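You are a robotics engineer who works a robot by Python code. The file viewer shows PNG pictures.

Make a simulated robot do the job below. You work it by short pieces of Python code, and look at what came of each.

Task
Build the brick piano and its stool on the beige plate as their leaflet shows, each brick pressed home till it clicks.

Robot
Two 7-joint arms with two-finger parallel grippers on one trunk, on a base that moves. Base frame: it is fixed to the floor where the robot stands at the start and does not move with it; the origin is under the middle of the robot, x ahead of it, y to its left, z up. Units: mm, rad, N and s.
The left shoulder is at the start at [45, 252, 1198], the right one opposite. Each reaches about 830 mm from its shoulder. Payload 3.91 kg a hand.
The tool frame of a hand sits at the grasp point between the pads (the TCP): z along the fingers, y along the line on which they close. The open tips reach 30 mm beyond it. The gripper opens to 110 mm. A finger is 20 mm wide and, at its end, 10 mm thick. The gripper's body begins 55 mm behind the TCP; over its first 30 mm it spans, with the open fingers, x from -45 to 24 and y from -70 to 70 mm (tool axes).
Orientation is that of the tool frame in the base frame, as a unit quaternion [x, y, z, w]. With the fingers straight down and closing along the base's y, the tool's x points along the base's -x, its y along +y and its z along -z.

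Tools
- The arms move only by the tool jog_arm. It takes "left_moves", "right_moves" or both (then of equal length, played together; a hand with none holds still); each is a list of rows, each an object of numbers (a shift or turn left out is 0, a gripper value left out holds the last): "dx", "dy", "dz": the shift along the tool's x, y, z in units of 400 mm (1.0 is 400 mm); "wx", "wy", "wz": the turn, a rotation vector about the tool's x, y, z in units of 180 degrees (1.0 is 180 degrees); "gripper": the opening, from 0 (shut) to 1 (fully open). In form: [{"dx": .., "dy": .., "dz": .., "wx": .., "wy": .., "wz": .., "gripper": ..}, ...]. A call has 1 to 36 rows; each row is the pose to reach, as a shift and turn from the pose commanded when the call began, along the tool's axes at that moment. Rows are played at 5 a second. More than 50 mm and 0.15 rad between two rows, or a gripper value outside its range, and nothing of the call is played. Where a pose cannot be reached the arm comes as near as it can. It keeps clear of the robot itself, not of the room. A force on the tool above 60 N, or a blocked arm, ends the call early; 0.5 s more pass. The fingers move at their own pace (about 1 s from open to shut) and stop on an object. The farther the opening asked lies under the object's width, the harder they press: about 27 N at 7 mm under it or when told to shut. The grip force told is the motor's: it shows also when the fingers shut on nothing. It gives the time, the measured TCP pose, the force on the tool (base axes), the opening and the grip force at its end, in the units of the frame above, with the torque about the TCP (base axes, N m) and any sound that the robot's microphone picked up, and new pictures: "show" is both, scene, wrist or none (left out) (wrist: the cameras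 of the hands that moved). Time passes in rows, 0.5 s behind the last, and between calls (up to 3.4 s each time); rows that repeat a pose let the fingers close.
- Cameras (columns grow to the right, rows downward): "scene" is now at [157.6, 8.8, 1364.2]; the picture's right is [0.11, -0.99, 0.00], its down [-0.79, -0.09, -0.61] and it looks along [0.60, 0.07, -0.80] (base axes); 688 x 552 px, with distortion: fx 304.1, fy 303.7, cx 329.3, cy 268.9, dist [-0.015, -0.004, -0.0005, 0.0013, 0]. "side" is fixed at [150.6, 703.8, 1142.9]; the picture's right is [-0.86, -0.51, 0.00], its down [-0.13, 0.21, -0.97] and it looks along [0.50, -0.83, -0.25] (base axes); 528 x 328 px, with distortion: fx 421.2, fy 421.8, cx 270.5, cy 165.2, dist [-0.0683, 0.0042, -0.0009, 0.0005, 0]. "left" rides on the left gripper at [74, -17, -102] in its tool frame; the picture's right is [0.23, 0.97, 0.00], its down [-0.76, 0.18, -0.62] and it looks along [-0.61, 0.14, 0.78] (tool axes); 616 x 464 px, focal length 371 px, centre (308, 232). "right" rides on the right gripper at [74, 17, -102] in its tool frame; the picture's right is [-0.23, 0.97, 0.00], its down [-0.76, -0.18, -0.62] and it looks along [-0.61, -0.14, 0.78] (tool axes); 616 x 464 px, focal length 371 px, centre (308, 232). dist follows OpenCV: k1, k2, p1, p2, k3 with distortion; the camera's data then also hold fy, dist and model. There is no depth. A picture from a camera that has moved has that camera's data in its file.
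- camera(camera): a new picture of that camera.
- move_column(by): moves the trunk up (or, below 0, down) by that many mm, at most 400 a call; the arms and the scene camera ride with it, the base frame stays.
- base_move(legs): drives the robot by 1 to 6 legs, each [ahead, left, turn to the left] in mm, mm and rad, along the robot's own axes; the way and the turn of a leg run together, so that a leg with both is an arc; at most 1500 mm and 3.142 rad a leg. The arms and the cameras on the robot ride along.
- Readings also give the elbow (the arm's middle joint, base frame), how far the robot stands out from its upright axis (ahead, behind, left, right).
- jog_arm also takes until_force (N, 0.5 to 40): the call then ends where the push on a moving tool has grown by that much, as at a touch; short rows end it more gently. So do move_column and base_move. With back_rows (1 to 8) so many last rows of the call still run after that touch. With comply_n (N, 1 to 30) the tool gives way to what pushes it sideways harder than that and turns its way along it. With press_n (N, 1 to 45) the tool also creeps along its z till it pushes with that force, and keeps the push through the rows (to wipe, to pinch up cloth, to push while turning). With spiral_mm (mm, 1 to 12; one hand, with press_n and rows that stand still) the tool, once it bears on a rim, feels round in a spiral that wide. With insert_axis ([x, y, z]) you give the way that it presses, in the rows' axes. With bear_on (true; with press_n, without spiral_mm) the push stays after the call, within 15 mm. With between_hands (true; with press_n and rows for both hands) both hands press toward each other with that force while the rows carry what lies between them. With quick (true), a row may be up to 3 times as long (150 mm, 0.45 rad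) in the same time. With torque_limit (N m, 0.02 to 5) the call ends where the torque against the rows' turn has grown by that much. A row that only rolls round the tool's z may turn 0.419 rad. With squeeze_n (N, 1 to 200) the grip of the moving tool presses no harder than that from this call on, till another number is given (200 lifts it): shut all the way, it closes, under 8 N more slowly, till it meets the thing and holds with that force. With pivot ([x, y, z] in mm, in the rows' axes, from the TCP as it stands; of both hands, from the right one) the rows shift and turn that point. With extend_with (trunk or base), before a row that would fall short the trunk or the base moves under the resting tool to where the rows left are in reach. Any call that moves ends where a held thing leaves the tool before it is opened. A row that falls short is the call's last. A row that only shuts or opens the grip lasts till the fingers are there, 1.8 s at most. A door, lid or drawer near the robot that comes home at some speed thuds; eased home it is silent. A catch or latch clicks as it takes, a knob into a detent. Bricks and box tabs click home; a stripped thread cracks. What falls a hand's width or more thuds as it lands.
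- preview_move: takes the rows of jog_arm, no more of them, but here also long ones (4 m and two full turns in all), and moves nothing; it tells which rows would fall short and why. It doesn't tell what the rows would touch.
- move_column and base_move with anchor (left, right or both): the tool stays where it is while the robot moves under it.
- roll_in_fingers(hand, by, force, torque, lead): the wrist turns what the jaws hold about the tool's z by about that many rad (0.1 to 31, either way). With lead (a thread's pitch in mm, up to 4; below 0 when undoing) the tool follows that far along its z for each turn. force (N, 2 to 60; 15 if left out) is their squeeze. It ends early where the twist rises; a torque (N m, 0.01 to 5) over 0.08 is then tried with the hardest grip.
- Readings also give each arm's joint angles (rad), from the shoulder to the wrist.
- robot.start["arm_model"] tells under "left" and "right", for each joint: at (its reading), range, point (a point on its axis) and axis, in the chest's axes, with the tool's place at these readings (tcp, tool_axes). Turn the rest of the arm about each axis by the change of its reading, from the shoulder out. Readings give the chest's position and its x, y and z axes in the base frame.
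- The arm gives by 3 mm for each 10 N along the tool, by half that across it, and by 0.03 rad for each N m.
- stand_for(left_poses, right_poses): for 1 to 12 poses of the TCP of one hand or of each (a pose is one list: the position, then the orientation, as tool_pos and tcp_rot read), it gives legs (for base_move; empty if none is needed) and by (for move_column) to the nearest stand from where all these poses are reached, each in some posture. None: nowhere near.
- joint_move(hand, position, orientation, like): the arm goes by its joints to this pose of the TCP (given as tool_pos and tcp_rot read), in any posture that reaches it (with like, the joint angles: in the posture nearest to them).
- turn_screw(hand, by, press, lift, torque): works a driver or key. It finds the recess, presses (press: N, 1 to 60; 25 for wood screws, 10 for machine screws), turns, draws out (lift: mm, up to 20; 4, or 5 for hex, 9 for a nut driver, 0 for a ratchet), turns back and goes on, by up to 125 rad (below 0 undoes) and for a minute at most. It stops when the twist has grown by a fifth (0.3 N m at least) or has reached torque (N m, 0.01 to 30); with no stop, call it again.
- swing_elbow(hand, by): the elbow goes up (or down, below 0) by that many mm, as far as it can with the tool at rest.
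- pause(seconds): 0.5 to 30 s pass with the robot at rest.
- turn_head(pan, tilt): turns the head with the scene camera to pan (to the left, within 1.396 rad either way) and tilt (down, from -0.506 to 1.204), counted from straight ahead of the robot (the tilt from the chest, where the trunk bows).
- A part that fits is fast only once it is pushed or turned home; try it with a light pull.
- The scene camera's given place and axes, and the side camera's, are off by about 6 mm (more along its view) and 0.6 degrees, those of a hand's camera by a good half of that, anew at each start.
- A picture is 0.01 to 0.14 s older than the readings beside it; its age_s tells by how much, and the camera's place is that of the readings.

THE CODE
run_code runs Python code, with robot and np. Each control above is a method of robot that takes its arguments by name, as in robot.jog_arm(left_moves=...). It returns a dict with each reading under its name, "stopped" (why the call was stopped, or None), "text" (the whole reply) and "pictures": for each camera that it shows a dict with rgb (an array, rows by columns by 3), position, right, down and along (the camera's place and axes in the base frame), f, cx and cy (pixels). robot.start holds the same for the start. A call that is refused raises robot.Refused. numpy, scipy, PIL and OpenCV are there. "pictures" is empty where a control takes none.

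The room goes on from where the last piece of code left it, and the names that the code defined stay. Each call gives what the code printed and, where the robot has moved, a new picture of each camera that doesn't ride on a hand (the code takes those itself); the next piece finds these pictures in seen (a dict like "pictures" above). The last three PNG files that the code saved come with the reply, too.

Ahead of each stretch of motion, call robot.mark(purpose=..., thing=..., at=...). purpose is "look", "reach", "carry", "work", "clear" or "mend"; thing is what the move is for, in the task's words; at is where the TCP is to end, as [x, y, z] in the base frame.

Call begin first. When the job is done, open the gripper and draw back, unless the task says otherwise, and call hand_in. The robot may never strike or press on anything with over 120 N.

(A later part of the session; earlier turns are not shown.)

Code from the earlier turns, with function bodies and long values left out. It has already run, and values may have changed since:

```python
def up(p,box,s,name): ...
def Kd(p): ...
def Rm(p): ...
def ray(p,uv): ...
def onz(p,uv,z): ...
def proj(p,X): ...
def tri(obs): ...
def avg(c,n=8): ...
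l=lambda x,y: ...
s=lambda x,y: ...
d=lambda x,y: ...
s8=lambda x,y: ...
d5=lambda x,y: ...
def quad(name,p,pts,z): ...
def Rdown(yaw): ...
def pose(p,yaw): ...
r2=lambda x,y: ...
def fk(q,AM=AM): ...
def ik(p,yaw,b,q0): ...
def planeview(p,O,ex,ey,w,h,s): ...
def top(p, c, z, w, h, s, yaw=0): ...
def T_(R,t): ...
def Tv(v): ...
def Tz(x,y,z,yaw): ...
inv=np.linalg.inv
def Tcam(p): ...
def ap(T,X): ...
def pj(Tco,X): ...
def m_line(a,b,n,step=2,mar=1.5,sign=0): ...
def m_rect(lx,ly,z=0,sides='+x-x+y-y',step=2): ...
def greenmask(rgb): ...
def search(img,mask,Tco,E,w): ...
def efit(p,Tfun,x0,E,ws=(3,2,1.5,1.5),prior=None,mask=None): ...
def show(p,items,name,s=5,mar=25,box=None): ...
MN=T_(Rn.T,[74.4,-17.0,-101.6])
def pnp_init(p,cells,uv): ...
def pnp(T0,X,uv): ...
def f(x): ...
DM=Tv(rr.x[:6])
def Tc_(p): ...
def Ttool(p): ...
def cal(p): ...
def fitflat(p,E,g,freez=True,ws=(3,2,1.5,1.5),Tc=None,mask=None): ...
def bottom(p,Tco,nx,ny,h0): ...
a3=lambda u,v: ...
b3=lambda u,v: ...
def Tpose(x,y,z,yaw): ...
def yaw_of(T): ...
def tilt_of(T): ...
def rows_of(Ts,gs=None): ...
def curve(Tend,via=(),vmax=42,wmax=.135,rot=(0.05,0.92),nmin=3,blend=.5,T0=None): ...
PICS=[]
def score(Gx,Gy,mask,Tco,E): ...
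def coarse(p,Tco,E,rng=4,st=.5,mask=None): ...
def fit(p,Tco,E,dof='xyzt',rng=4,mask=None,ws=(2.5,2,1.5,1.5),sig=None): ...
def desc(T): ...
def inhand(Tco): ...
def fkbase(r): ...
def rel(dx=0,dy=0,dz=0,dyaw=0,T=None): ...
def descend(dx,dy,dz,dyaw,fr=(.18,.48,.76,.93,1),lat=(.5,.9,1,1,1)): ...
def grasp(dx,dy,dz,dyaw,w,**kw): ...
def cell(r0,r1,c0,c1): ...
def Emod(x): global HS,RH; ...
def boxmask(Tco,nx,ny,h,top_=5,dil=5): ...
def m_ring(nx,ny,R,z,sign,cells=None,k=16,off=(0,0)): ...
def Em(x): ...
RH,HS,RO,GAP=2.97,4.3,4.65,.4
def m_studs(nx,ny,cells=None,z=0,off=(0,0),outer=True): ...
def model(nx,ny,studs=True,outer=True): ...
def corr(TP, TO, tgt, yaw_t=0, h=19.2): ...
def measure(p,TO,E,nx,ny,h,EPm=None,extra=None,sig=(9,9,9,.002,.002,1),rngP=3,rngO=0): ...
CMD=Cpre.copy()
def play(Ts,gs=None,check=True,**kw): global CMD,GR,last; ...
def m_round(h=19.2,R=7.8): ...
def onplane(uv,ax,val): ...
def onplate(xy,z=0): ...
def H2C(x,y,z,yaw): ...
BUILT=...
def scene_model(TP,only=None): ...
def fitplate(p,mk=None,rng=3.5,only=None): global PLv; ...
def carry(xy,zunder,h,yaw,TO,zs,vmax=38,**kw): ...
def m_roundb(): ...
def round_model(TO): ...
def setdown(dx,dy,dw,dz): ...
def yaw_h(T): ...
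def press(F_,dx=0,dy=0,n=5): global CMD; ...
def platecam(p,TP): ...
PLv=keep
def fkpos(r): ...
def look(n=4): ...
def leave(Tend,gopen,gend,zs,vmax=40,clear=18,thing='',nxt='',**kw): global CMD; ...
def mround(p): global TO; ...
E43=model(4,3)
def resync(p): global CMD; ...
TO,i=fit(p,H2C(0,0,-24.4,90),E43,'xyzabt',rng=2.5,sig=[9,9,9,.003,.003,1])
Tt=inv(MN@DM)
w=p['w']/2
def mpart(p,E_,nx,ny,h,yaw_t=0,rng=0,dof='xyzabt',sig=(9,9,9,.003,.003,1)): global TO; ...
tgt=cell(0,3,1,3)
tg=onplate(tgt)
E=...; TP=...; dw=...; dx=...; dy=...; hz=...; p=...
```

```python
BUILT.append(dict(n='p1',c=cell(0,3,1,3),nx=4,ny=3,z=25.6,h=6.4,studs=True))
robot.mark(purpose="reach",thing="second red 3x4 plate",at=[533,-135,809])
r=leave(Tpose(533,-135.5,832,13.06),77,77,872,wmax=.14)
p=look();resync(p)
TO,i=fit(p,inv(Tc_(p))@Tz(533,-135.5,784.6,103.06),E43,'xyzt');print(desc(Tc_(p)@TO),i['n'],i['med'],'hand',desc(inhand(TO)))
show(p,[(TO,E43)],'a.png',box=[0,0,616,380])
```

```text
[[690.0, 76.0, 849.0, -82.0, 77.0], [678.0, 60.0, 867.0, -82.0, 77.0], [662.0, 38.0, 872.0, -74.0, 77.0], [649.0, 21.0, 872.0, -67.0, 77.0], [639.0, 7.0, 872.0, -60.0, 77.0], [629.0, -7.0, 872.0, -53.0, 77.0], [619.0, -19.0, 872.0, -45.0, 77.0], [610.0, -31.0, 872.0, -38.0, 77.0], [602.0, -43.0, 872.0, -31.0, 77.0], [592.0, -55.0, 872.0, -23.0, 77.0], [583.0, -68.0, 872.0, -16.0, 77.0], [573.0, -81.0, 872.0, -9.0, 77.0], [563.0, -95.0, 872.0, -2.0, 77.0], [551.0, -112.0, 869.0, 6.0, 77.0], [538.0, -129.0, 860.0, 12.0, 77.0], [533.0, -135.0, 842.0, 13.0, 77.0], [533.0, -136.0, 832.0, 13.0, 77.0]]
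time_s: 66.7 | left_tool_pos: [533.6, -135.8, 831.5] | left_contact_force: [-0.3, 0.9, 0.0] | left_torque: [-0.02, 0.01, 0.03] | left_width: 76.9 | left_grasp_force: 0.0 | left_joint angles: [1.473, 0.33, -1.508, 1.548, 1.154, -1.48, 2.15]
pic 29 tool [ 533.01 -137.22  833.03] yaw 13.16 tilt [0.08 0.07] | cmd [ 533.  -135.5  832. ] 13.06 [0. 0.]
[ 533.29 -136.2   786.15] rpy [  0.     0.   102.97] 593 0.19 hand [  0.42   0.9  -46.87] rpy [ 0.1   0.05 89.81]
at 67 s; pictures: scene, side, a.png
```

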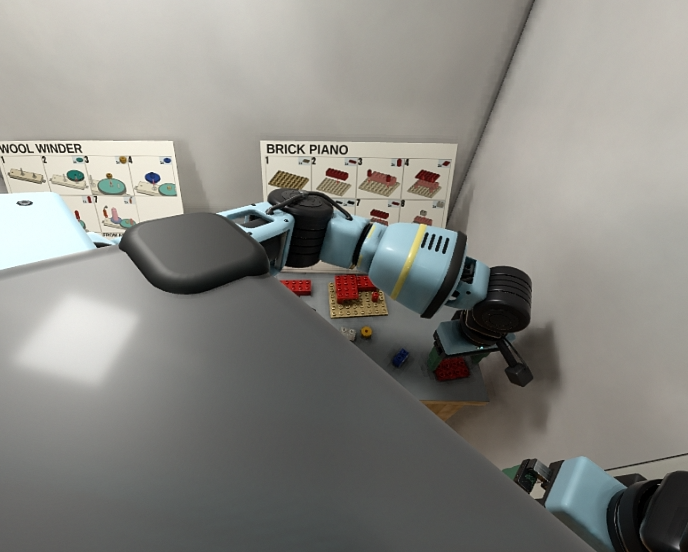

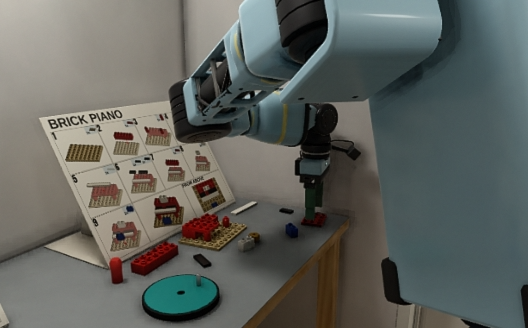

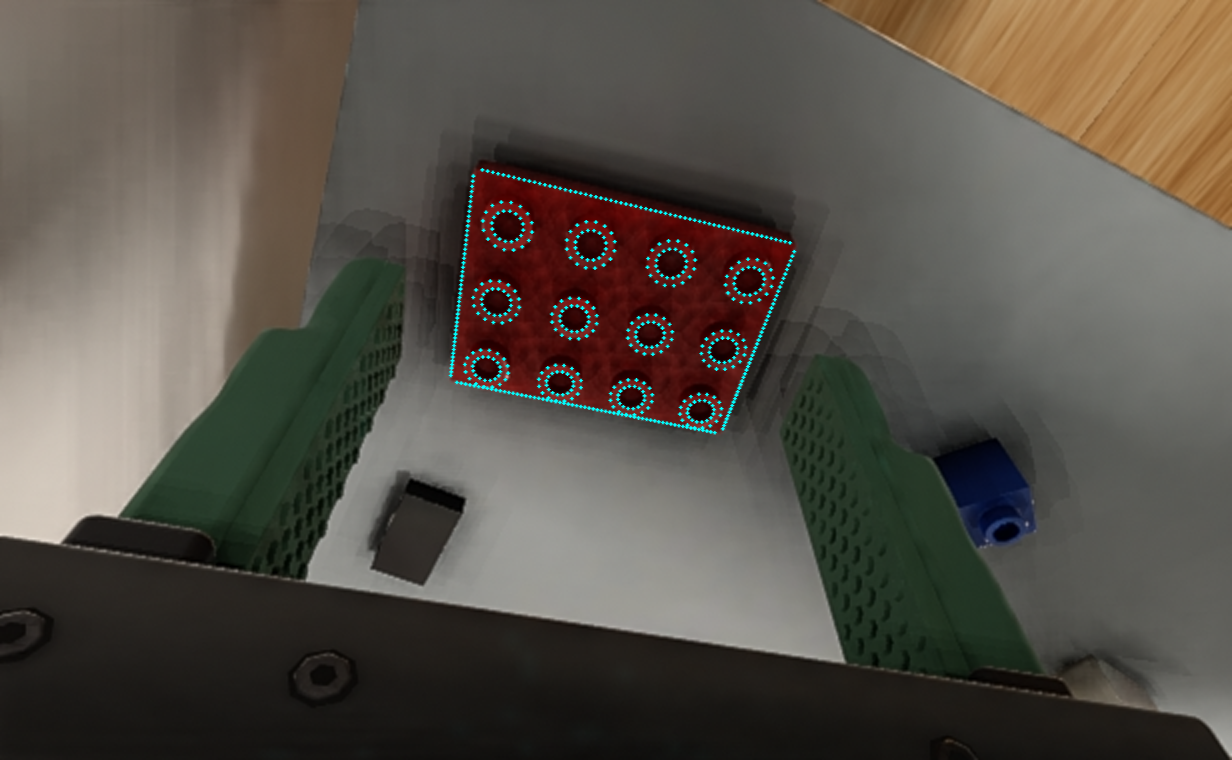

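```python
h=inhand(TO)[:3,3]
r=play(descend(h[0],h[1],h[2]+24.4,yaw_h(TO)-90))
p=look();TO,i=fit(p,H2C(0,0,-25,90),E43,'xyzt',rng=2.5);print(desc(inhand(TO)),i['n'],i['med'])
r=play([CMD],[54])
p=look()
TO,i=fit(p,TO,E43,'xyzabt',rng=1.5,sig=[9,9,9,.003,.003,1]);print(desc(inhand(TO)),i['n'],i['med'])
assert 60<r['left_width']<65 and abs(inhand(TO)[2,3]+25)<2
tgt=cell(0,3,4,6);tg=onplate(tgt)
robot.mark(purpose="carry",thing="second red 3x4 plate",at=[tg[0],tg[1],836])
def carry(xy,zunder,h,yaw,TO,zs,vmax=38,**kw):
    hh=inhand(TO)[:3,3];tg=onplate(xy,zunder+h)
    Tend=rel(-hh[0],-hh[1],-hh[2]-1.3,0,Tpose(tg[0]-.6,tg[1]+1.2,tg[2],yaw))
    a=CMD[:3,3].copy();a[2]=zs;b=Tend[:3,3].copy();b[2]=zs
    return play(curve(Tend,via=[a,b],vmax=vmax,rot=(.1,.88),wmax=.14,**kw))
r=carry(tgt+[0,-2.5],19.2+8.5,6.4,PLv[3]-90-(yaw_h(TO)-90),TO,872)
p=look();TP,E,(dx,dy,dw,hz)=mpart(p,E43,4,3,6.4)
show(p,[(TO,E43),(TP,E)],'a.png',box=[130,0,460,310])
```

```text
time_s: 67.8 | left_tool_pos: [534.2, -135.0, 810.4] | left_contact_force: [0.3, 0.0, 1.0] | left_torque: [0.06, 0.02, 0.01] | left_width: 77.0 | left_grasp_force: 0.1 | left_joint angles: [1.459, 0.323, -1.545, 1.513, 1.14, -1.429, 2.14]
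pic 30 tool [ 533.65 -136.46  812.13] yaw 13.10 tilt [ 0.19 -0.13] | cmd [ 533.07 -134.99  809.55] 12.87 [0. 0.]
[ -0.13   0.22 -26.07] rpy [ 0.    0.   89.82] 600 0.18
time_s: 68.3 | left_tool_pos: [534.2, -134.9, 810.3] | left_contact_force: [0.3, 1.2, 2.0] | left_mean force: [0.16, 0.62, 2.11] | left_torque: [-0.03, -0.05, 0.03] | left_width: 63.1 | left_grasp_force: 24.4 | left_joint angles: [1.459, 0.321, -1.545, 1.511, 1.141, -1.429, 2.138]
pic 31 tool [ 533.29 -136.67  812.13] yaw 13.07 tilt [ 0.18 -0.08] | cmd [ 533.07 -134.99  809.55] 12.87 [0. 0.]
[ -0.13   0.12 -26.1 ] rpy [ 0.2  -0.21 89.98] 594 0.21
time_s: 72.0 | left_tool_pos: [698.3, 28.3, 843.4] | left_contact_force: [-1.2, 0.3, -0.1] | left_torque: [0.03, 0.0, 0.01] | left_width: 63.1 | left_grasp_force: 24.3 | left_joint angles: [1.593, 0.862, -1.623, 1.665, 1.326, -1.299, 0.113]
pic 32 tool [696.01  27.85 843.35] yaw -81.53 tilt [ 0.14 -0.12] | cmd [698.21  27.34 843.5 ] -81.62 [-0.  0.]
plate [677.47  50.18 783.62] rpy [0.   0.03 8.43] 654 0.21
in hand [  0.12   0.17 -26.54] rpy [ 0.18 -0.15 90.01] 573 0.22 | on plate [ 15.28 -24.99  33.2 ] rpy [ 0.04 -0.31  0.04]
underside [ 15.31 -24.99  26.8 ] err [-0.69 -0.99] dyaw -0.04
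at 72 s; pictures: scene, side, a.png
```

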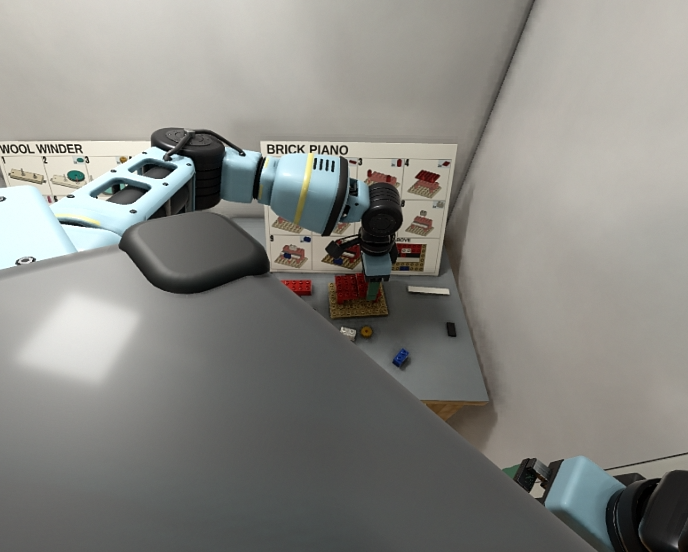

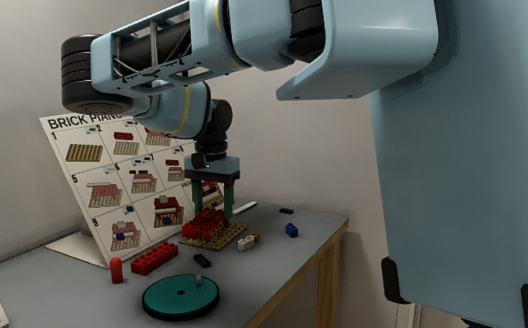

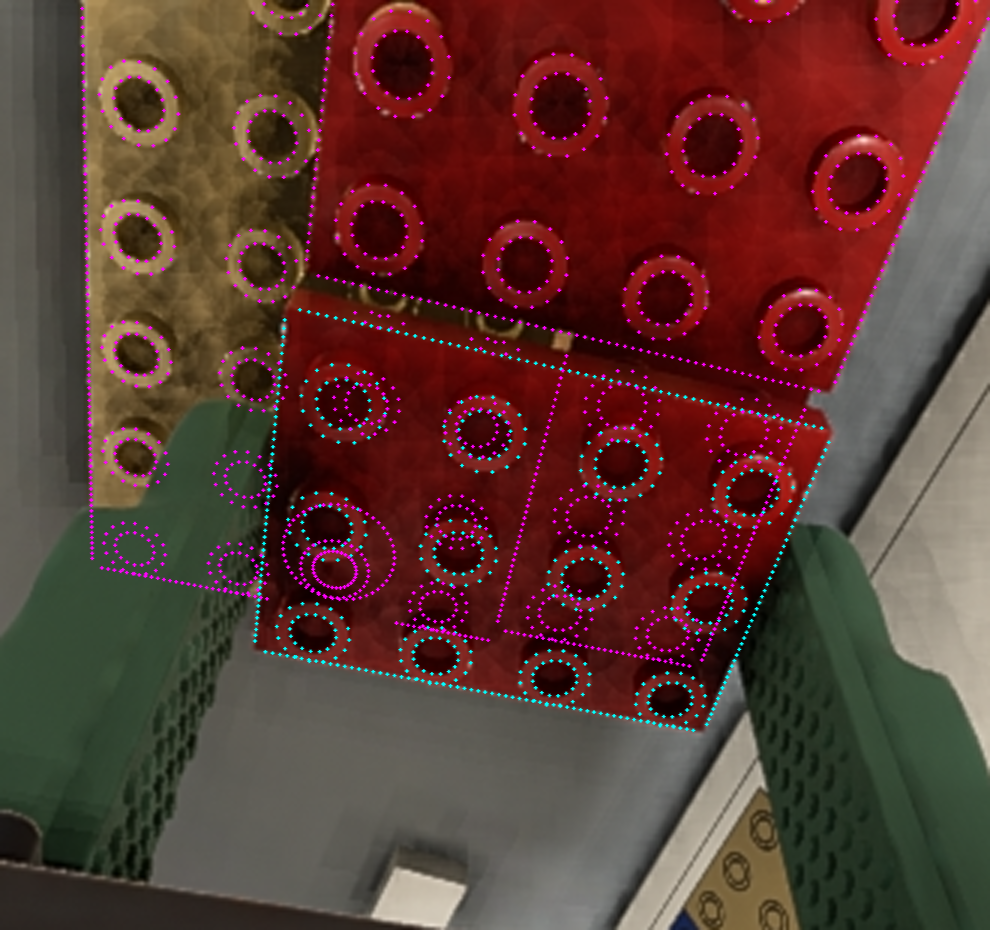

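```python
robot.mark(purpose="work",thing="second red 3x4 plate",at=[698,28,836])
dz=hz-19.2-2.3
r=play([rel(0,dy,-.2*dz),rel(0,dy,-.55*dz),rel(dx*.7,dy,-.8*dz),rel(dx*.8,dy,-dz)])
p=look();TP,E,(dx,dy,dw,hz)=mpart(p,E43,4,3,6.4)
if hz-19.2<3.4 and np.hypot(dx,dy)<.75 and abs(dw)<.7:
    r=press(26,0,0,5)
    p=look();TP,E,(dx,dy,dw,hz)=mpart(p,E43,4,3,6.4)
show(p,[(TO,E43),(TP,E)],'a.png',box=[130,0,460,310])
```

```text
time_s: 72.9 | left_tool_pos: [699.8, 28.8, 840.1] | left_contact_force: [-0.5, 2.1, 2.9] | left_torque: [-0.01, 0.12, -0.06] | left_width: 63.1 | left_grasp_force: 24.2 | left_joint angles: [1.587, 0.859, -1.623, 1.651, 1.325, -1.292, 0.105]
pic 33 tool [698.37  28.41 840.03] yaw -81.65 tilt [ 0.22 -0.18] | cmd [698.78  28.22 838.2 ] -81.62 [-0.  0.]
plate [678.28  50.23 783.81] rpy [-0.01 -0.01  8.27] 620 0.21
in hand [  0.06   0.14 -26.45] rpy [ 0.2  -0.12 89.99] 571 0.22 | on plate [ 16.97 -24.65  29.76] rpy [-0.   -0.31  0.07]
underside [ 17.01 -24.65  23.36] err [ 1.01 -0.65] dyaw -0.07
at 73 s; pictures: scene, side, a.png
```

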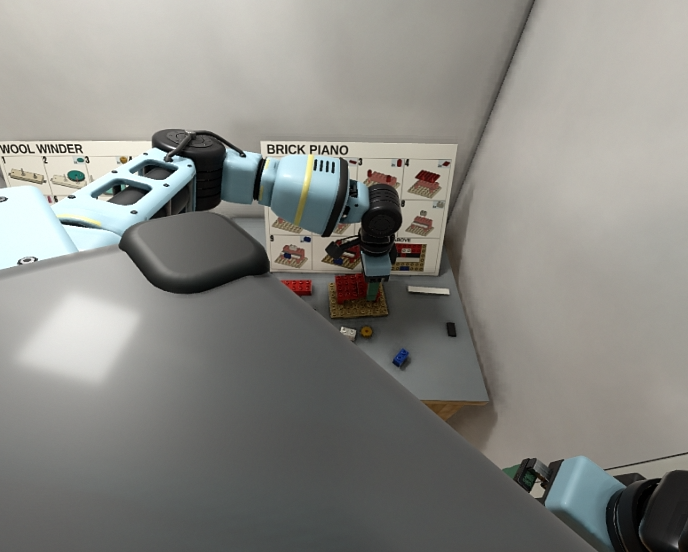

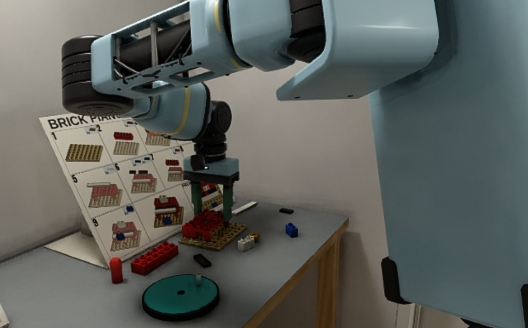

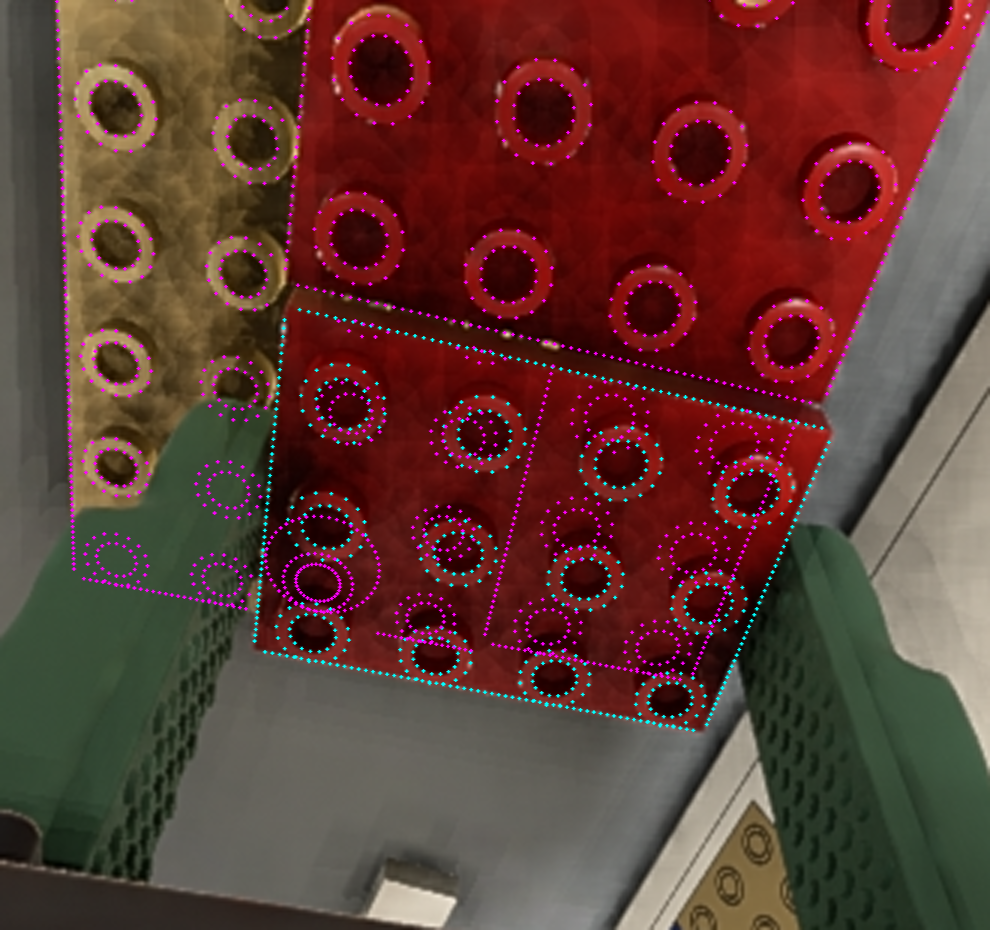

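```python
def slide(dx,dy,dw=0,extra=.9,F_=2.5):
    global CMD
    n=np.hypot(dx,dy);k=1+extra/max(n,.3)
    r=play([rel(dx*k*a,dy*k*a,0,dw*a) for a in(.5,1,1)],press_n=F_);CMD[2,3]=fkpos(r)[2]-.36*max(0,r['left_contact_force'][2])-1;return r
r=slide(dx+.25,dy)
p=look();TP,E,(dx,dy,dw,hz)=mpart(p,E43,4,3,6.4)
if hz-19.2<3.4 and np.hypot(dx,dy)<.8 and abs(dw)<.7:
    r=press(26,0,0,5)
    p=look();TP,E,(dx,dy,dw,hz)=mpart(p,E43,4,3,6.4)
show(p,[(TO,E43),(TP,E)],'a.png',box=[130,0,460,310])
```

```text
time_s: 73.7 | left_tool_pos: [699.8, 29.9, 839.8] | left_contact_force: [0.4, -0.2, 0.5] | left_torque: [0.0, 0.0, 0.03] | left_width: 63.1 | left_grasp_force: 24.0 | left_joint angles: [1.587, 0.86, -1.625, 1.66, 1.319, -1.292, 0.112]
pic 34 tool [696.75  28.69 839.75] yaw -81.60 tilt [ 0.26 -0.12] | cmd [696.85  28.68 837.33] -81.62 [-0.  0.]
plate [677.73  50.12 784.32] rpy [-0.01  0.    8.28] 610 0.21
in hand [  0.1    0.16 -26.51] rpy [ 0.2  -0.12 89.99] 573 0.21 | on plate [ 16.   -24.13  28.91] rpy [ 0.05 -0.36  0.11]
underside [ 16.04 -24.12  22.51] err [ 0.04 -0.12] dyaw -0.11
time_s: 74.9 | left_tool_pos: [699.8, 28.1, 835.0] | left_contact_force: [-3.1, 5.9, 27.5] | left_mean force: [-1.54, 3.3, 17.47] | left_torque: [0.16, 0.11, -0.05] | left_width: 63.1 | left_grasp_force: 23.9 | left_joint angles: [1.574, 0.853, -1.621, 1.642, 1.318, -1.285, 0.103] | heard: click
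pic 35 tool [697.64  28.81 836.58] yaw -81.42 tilt [ 0.21 -0.16] | cmd [696.85  28.68 823.6 ] -81.62 [-0.  0.]
plate [678.49  50.27 784.77] rpy [0.04 0.02 8.4 ] 603 0.22
in hand [  0.14   0.16 -26.5 ] rpy [ 0.18 -0.07 89.99] 560 0.23 | on plate [ 16.04 -24.24  25.33] rpy [-0.04 -0.28  0.17]
underside [ 16.07 -24.24  18.93] err [ 0.07 -0.24] dyaw -0.17
at 75 s; pictures: scene, side, a.png
```

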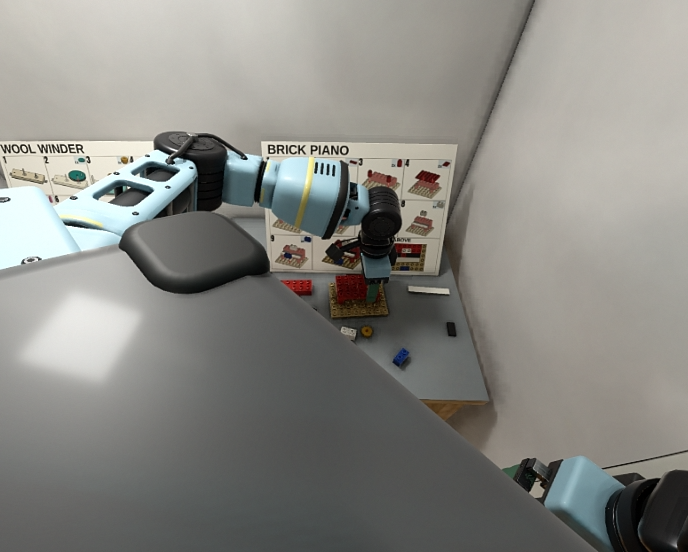

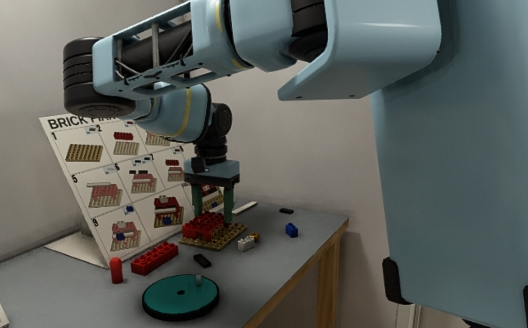

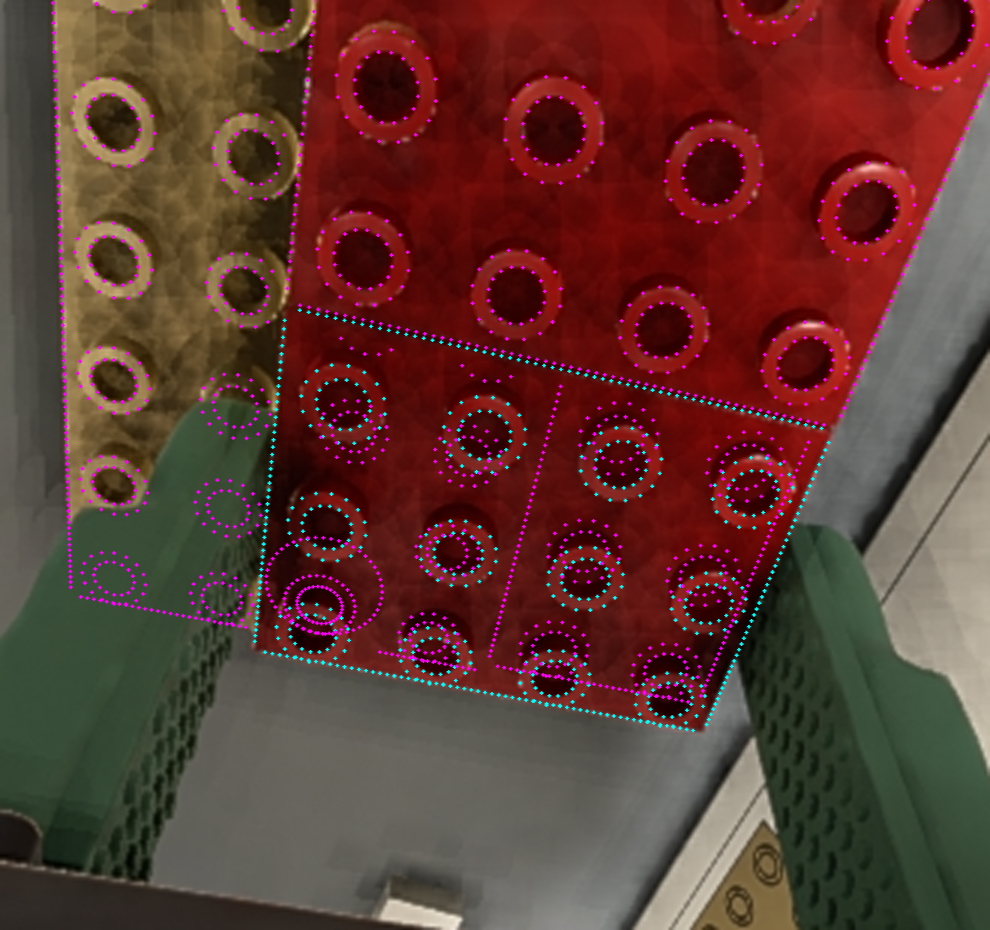

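```python
BUILT.append(dict(n='p2',c=cell(0,3,4,6),nx=4,ny=3,z=25.6,h=6.4,studs=True))
E16=model(1,6,False)
for k in (19,24):
    q=PICS[k];T,i=fit(q,inv(Tc_(q))@Tz(714.5,-117,784.8,-.84),E16,'xyt');print(desc(Tc_(q)@T),i['n'],i['med'])
robot.mark(purpose="reach",thing="white 1x6 tile",at=[715,-117,811])
r=leave(Tpose(714,-117,834,-.84),76,110,870,wmax=.14)
p=look();resync(p)
TO,i=fit(p,inv(Tc_(p))@Tz(714.5,-117,784.8,-.84),E16,'xyt');print(desc(Tc_(p)@TO),i['n'],i['med'],'hand',desc(inhand(TO)))
T2,i=fit(p,TO,E16,'xyzt',rng=0);print(desc(Tc_(p)@T2),i['n'],i['med'],'hand',desc(inhand(T2)))
show(p,[(T2,E16)],'a.png',box=[0,0,616,380])
```

```text
[ 715.4  -118.48  784.8 ] rpy [-0.    0.   -0.74] 169 0.05
[ 714.74 -116.09  784.8 ] rpy [-0.    0.   -0.67] 110 0.07
[[697.0, 28.0, 849.0, -82.0, 76.0], [699.0, 12.0, 864.0, -78.0, 76.0], [701.0, -3.0, 868.0, -70.0, 84.0], [702.0, -17.0, 870.0, -63.0, 93.0], [704.0, -29.0, 870.0, -56.0, 102.0], [705.0, -40.0, 870.0, -48.0, 110.0], [706.0, -51.0, 870.0, -41.0, 110.0], [707.0, -62.0, 870.0, -33.0, 110.0], [709.0, -73.0, 869.0, -26.0, 110.0], [710.0, -85.0, 868.0, -18.0, 110.0], [712.0, -98.0, 865.0, -11.0, 110.0], [713.0, -111.0, 858.0, -4.0, 110.0], [714.0, -117.0, 845.0, -1.0, 110.0], [714.0, -117.0, 834.0, -1.0, 110.0]]
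time_s: 78.7 | left_tool_pos: [717.1, -116.8, 833.2] | left_contact_force: [0.7, -0.3, 0.2] | left_torque: [-0.01, 0.01, -0.01] | left_width: 110.2 | left_grasp_force: 0.1 | left_joint angles: [1.578, 0.398, -1.501, 1.072, 1.319, -1.367, 1.368]
pic 36 tool [ 715.7  -116.95  834.53] yaw -0.88 tilt [ 0.3  -0.02] | cmd [ 714. -117.  834.] -0.84 [-0.  0.]
[ 715.93 -116.75  784.8 ] rpy [ 0.   0.  -0.7] 220 0.09 hand [ -0.03   0.22 -49.73] rpy [0.02 0.3  0.18]
[ 715.99 -116.74  784.67] rpy [-0.    0.   -0.71] 220 0.09 hand [  0.03   0.22 -49.86] rpy [0.02 0.3  0.18]
at 79 s; pictures: scene, side, a.png
```

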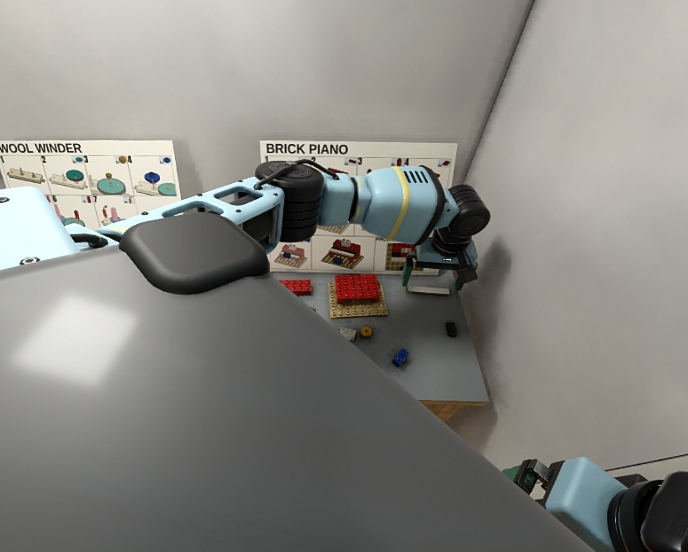

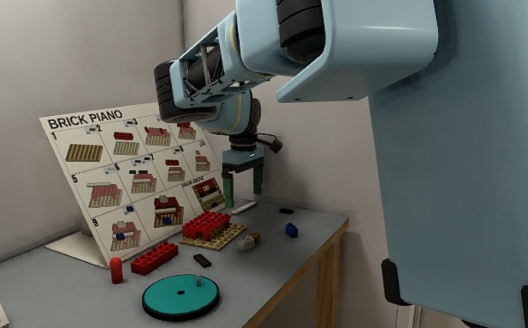

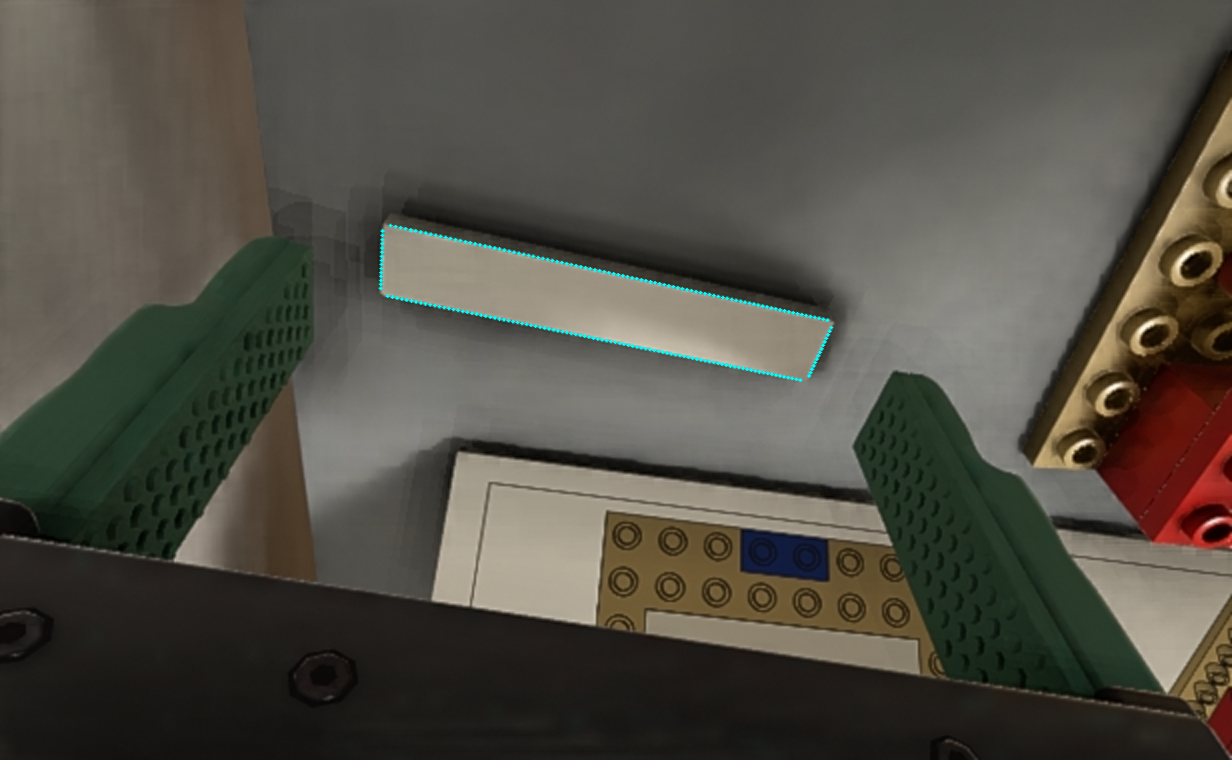

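```python
h=inhand(T2)[:3,3]
r=grasp(h[0],h[1],h[2]+27,yaw_h(T2),95.6)
p=look()
TO,i=fit(p,H2C(0,0,-27,0),E16,'xyzt',rng=2.5);print(desc(inhand(TO)),i['n'],i['med'])
assert 92<r['left_width']<97 and abs(inhand(TO)[2,3]+27)<2
tgt=cell(3,3,1,6);tg=onplate(tgt)
robot.mark(purpose="carry",thing="white 1x6 tile",at=[tg[0],tg[1],844])
r=carry(tgt+[0,-1],25.6+7.5,6.4,PLv[3]-yaw_h(TO),TO,872)
p=look();TP,E,(dx,dy,dw,hz)=mpart(p,E16,1,6,6.4,sig=(9,9,9,.003,.0005,1))
show(p,[(TO,E16),(TP,E)],'a.png',box=[100,0,520,330])
```

```text
time_s: 80.6 | left_tool_pos: [717.2, -116.4, 812.6] | left_contact_force: [0.3, 0.3, 0.6] | left_mean force: [-0.01, -0.1, 0.08] | left_torque: [0.02, 0.0, 0.03] | left_width: 95.2 | left_grasp_force: 22.9 | left_joint angles: [1.543, 0.372, -1.501, 1.016, 1.302, -1.332, 1.351]
pic 37 tool [ 715.57 -117.24  812.4 ] yaw -0.56 tilt [0.34 0.12] | cmd [ 714.73 -116.35  810.67] -0.66 [-0.  0.]
[  0.13  -0.91 -27.95] rpy [-0.    0.   -0.22] 189 0.09
time_s: 82.8 | left_tool_pos: [669.8, 50.6, 850.1] | left_contact_force: [-0.7, -0.3, -0.3] | left_torque: [-0.02, 0.01, 0.01] | left_width: 95.2 | left_grasp_force: 22.2 | left_joint angles: [1.497, 0.939, -1.503, 1.822, 1.262, -1.372, 1.749]
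pic 38 tool [669.55  50.08 850.47] yaw 8.40 tilt [-0.04 -0.02] | cmd [669.86  50.19 850.75] 8.62 [0. 0.]
plate [679.99  52.01 784.38] rpy [ 0.05 -0.01  8.29] 1440 0.19
in hand [  0.19  -0.91 -27.91] rpy [ 0.   -0.   -0.23] 187 0.14 | on plate [-10.42  -1.29  38.19] rpy [-0.07  0.06 -0.12]
underside [-10.43  -1.29  31.79] err [-2.43 -1.29] dyaw 0.12
at 83 s; pictures: scene, side, a.png
```

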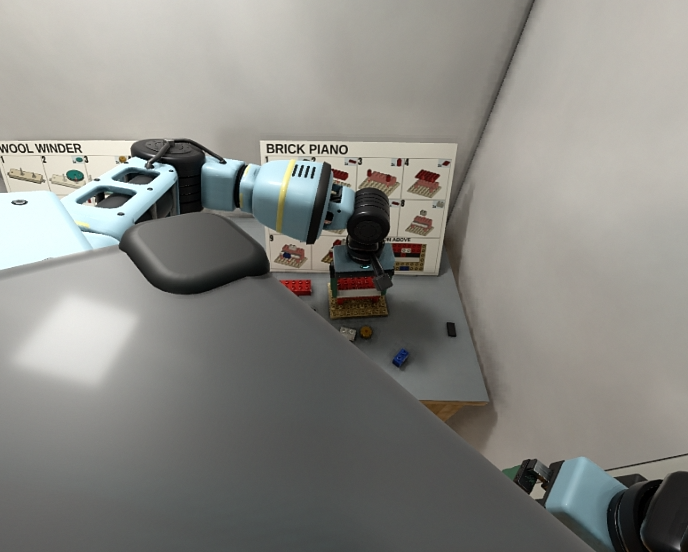

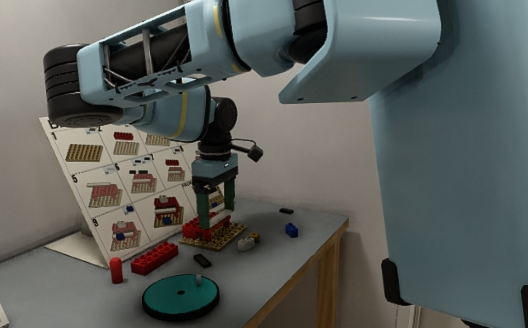

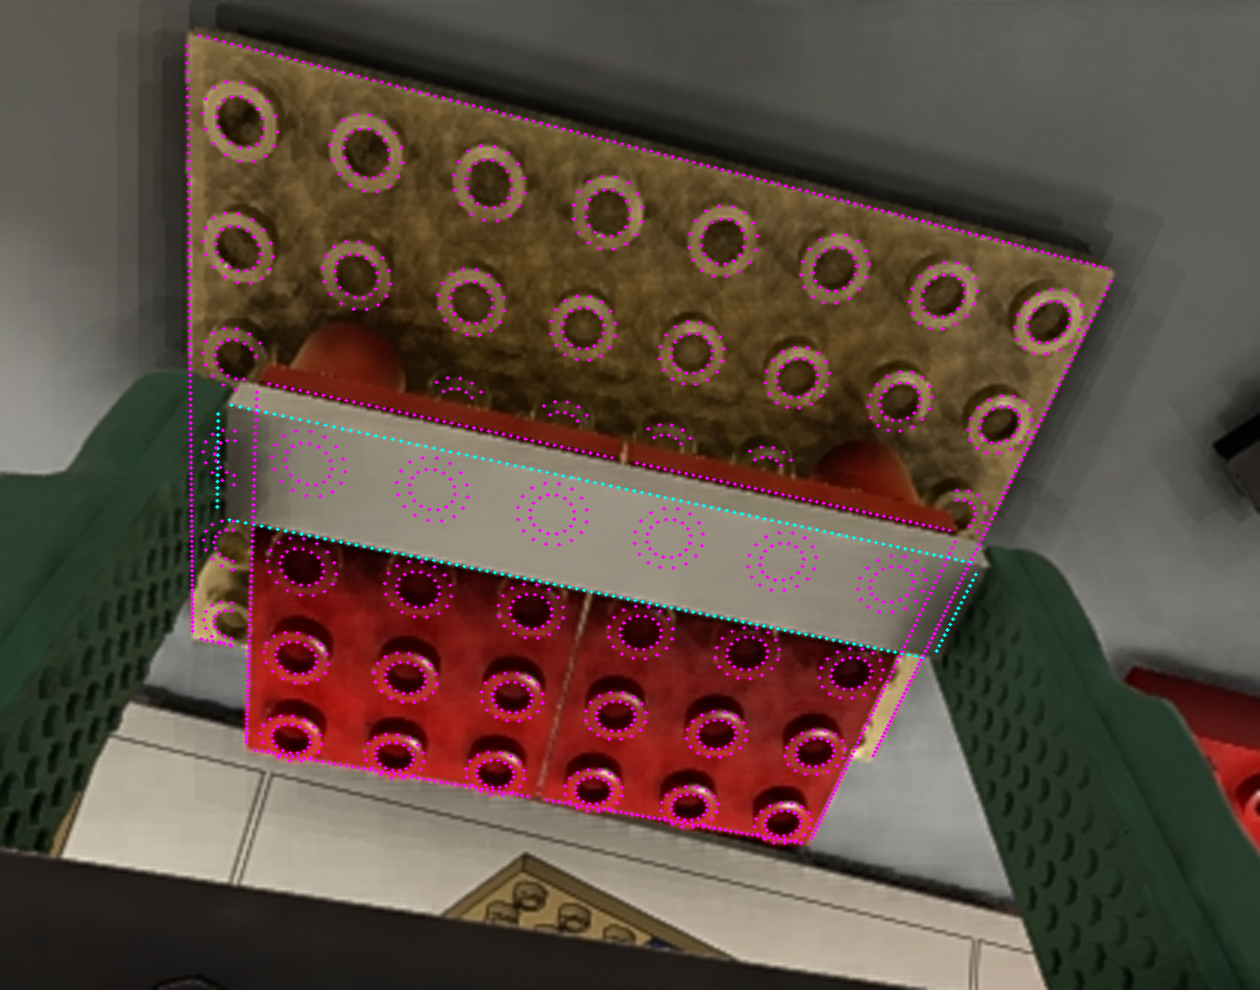

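```python
NOM=np.zeros((464,616),bool)
def tile_model(nx,ny):
    B=m_rect(nx*16-GAP,ny*16-GAP,-6.4,'-x',step=1)
    return np.vstack([m_rect(nx*16-GAP,ny*16-GAP,step=.6),B])
E16b=tile_model(1,6)
for q in (PICS[37],p):
    T,i=fit(q,H2C(0,0.05,-27.8,-.2),E16b,'xyzt',rng=0,mask=NOM,ws=(2,1.5,1.5));print(desc(inhand(T)),i['n'],i['med'])
TO=T;dx,dy,dw,hz=corr(TP,TO,tgt,0,6.4)
show(p,[(TO,E16b)],'a.png')
```

```text
[  0.16   0.11 -27.95] rpy [-0.    0.   -0.22] 465 0.14
[  0.12   0.1  -27.78] rpy [-0.    0.   -0.24] 461 0.12
underside [-10.5   -0.28  31.91] err [-2.5  -0.28] dyaw 0.13
at 83 s; pictures: a.png
```

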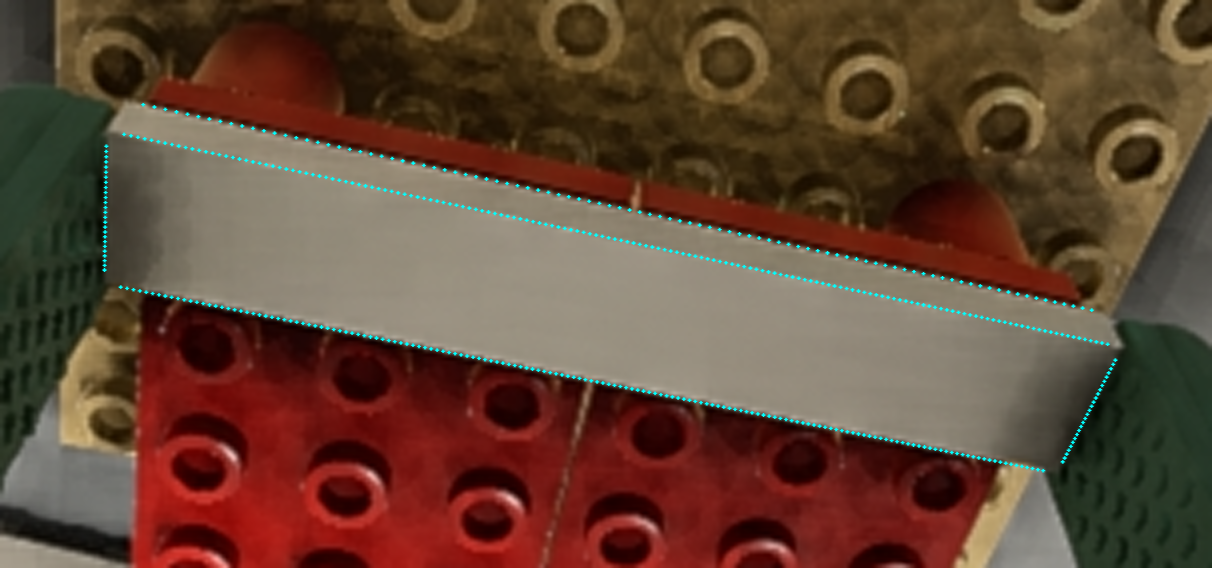

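```python
def mtile(p,E_,nx,ny,dof='xyzt',sig=(9,9,.15,1)):
    global TO
    TP,E=fitplate(p,greenmask(p['rgb'])|boxmask(TO,nx,ny,6.4,top_=.5))
    TO,i=fit(p,TO,E_,dof,rng=0,mask=NOM,ws=(2,1.5,1.5),sig=sig);print('in hand',desc(inhand(TO)),i['n'],i['med'],'| on plate',desc(inv(TP)@TO))
    return TP,E,corr(TP,TO,tgt,0,6.4)
robot.mark(purpose="work",thing="white 1x6 tile",at=[672,51,844])
r=setdown(dx-.2,dy,dw,hz-25.6-2.3)
p=look();TP,E,(dx,dy,dw,hz)=mtile(p,E16b,1,6)
if not(hz-25.6<3.5 and np.hypot(dx,dy)<.7):
    r=slide(dx,dy,dw)
    p=look();TP,E,(dx,dy,dw,hz)=mtile(p,E16b,1,6)
if hz-25.6<3.5 and np.hypot(dx,dy)<.7 and abs(dw)<.7:
    r=press(24,0,0,5)
    p=look();TP,E,(dx,dy,dw,hz)=mtile(p,E16b,1,6)
show(p,[(TO,E16b),(TP,E)],'a.png',box=[130,0,480,310])
```

```text
time_s: 83.9 | left_tool_pos: [673.5, 51.3, 847.9] | left_contact_force: [0.1, -0.7, 0.2] | left_torque: [0.02, 0.01, -0.03] | left_width: 95.2 | left_grasp_force: 21.4 | left_joint angles: [1.492, 0.935, -1.503, 1.808, 1.262, -1.367, 1.738]
pic 39 tool [672.01  49.87 847.29] yaw 8.44 tilt [-0.19  0.13] | cmd [672.1   50.81 846.74] 8.75 [0. 0.]
plate [679.66  51.3  784.09] rpy [0.13 0.21 8.16] 1566 0.18
in hand [  0.06   0.11 -27.75] rpy [-0.    0.   -0.24] 459 0.12 | on plate [-7.92 -0.06 35.42] rpy [ 0.02 -0.03  0.03]
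underside [-7.92 -0.06 29.02] err [ 0.08 -0.06] dyaw -0.03
time_s: 85.1 | left_tool_pos: [673.6, 48.9, 843.0] | left_contact_force: [-1.2, 5.8, 24.6] | left_mean force: [-0.92, 3.37, 15.78] | left_torque: [0.26, 0.04, -0.16] | left_width: 95.3 | left_grasp_force: 22.5 | left_joint angles: [1.482, 0.927, -1.501, 1.796, 1.251, -1.363, 1.74] | heard: click
pic 40 tool [671.72  49.24 843.84] yaw 8.63 tilt [0.12 0.12] | cmd [672.1   50.81 832.64] 8.75 [0. 0.]
plate [679.57  50.71 784.37] rpy [0.03 0.07 8.27] 1540 0.18
in hand [  0.1    0.09 -27.61] rpy [-0.    0.   -0.21] 453 0.14 | on plate [-7.86 -0.17 31.86] rpy [ 0.07 -0.21  0.16]
underside [-7.83 -0.16 25.46] err [ 0.17 -0.16] dyaw -0.16
at 85 s; pictures: scene, side, a.png
```

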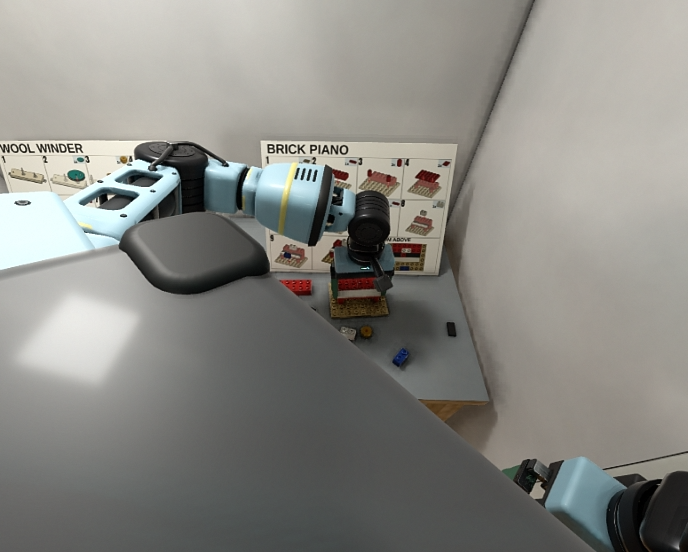

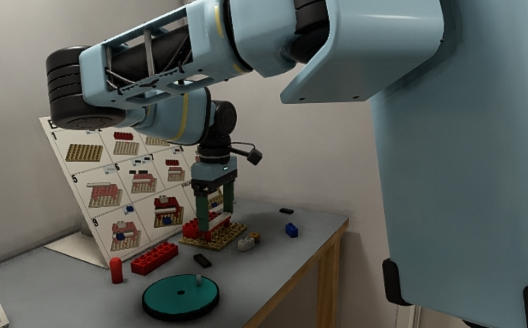

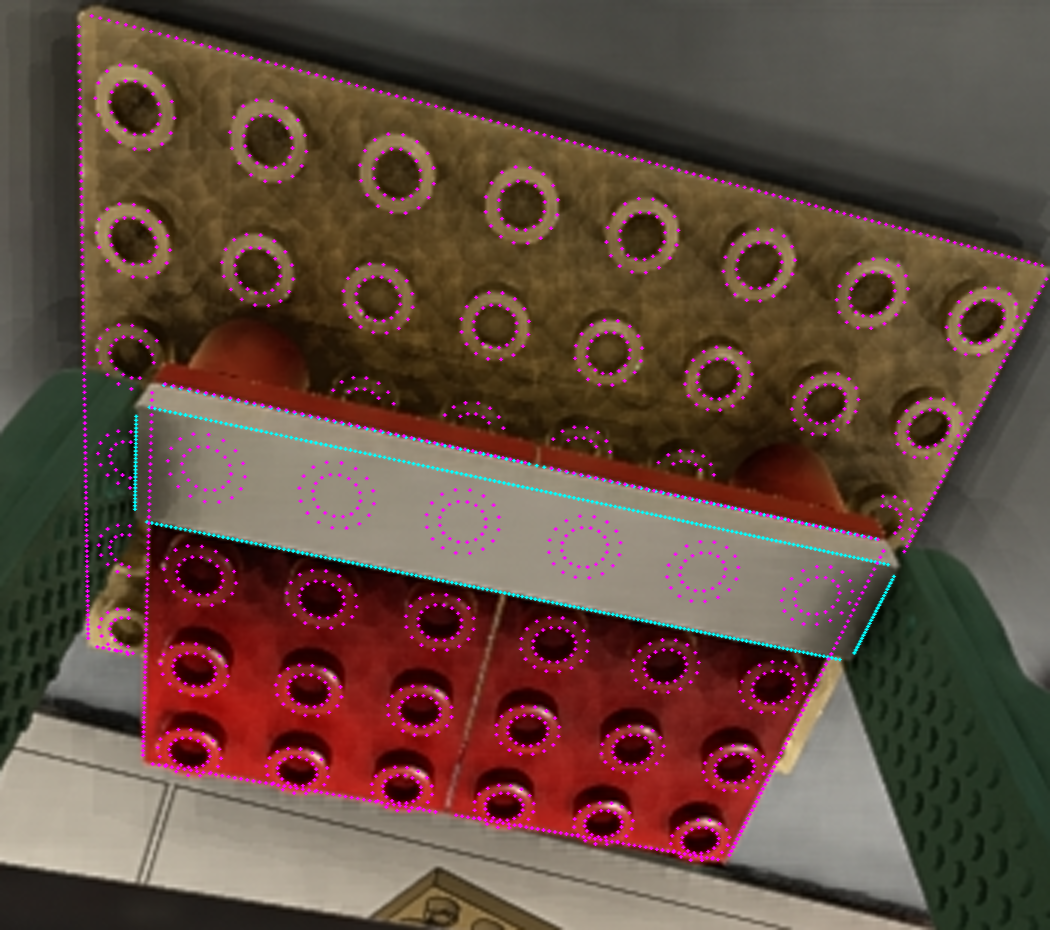

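```python
BUILT.append(dict(n='w6',c=cell(3,3,1,6),nx=1,ny=6,z=32,h=6.4,studs=False))
def sil_model(Tco,nx,ny,h=6.4,step=.6):
    # outline of a dark tile against a lighter ground
    c=inv(Tco)[:3,3];a,b=nx*8-GAP/2,ny*8-GAP/2;out=[]
    for sd,vis in (('+x',c[0]>a),('-x',c[0]<-a),('+y',c[1]>b),('-y',c[1]<-b)):
        out.append(m_rect(2*a,2*b,-h if vis else 0,sd,step))
    E=np.vstack(out);E[:,9]=1;return E
for k in (19,24,29):
    q=PICS[k];T0=inv(Tc_(q))@Tz(615,-153,785,88.9);T,i=fit(q,T0,sil_model(T0,1,2),'xyt');print(desc(Tc_(q)@T),i['n'],i['med'])
    T,i=fit(q,T,sil_model(T0,1,2),'xyzt',rng=0);print('   ',desc(Tc_(q)@T),i['n'],i['med'])
for k in (0,9):
    q=PICS[k];T0=inv(Tc_(q))@Tz(622,158,785,65);T,i=fit(q,T0,sil_model(T0,1,3),'xyt');print(desc(Tc_(q)@T),i['n'],i['med'])
    T,i=fit(q,T,sil_model(T0,1,3),'xyzt',rng=0);print('   ',desc(Tc_(q)@T),i['n'],i['med'])
```

```text
[ 614.9  -154.97  785.  ] rpy [ 0.    0.   88.17] 109 0.39
    [ 614.4  -157.06  780.33] rpy [ 0.    0.   88.56] 123 0.19
[ 615.21 -155.23  785.  ] rpy [ 0.    0.   89.22] 136 0.49
    [ 614.07 -160.02  780.3 ] rpy [ 0.    0.   88.52] 156 0.2
[ 617.74 -154.23  785.  ] rpy [ 0.    0.   88.34] 133 0.28
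    [ 620.15 -153.9   782.62] rpy [ 0.    0.   88.51] 137 0.08
[621.73 157.34 785.  ] rpy [ 0.    0.   64.71] 147 0.16
    [623.42 157.56 782.51] rpy [ 0.    0.   64.74] 144 0.07
[621.71 156.54 785.  ] rpy [ 0.    0.   64.81] 115 0.07
    [623.15 155.43 782.87] rpy [ 0.    0.   64.82] 113 0.04
at 85 s; pictures: none, as the robot has not moved
```

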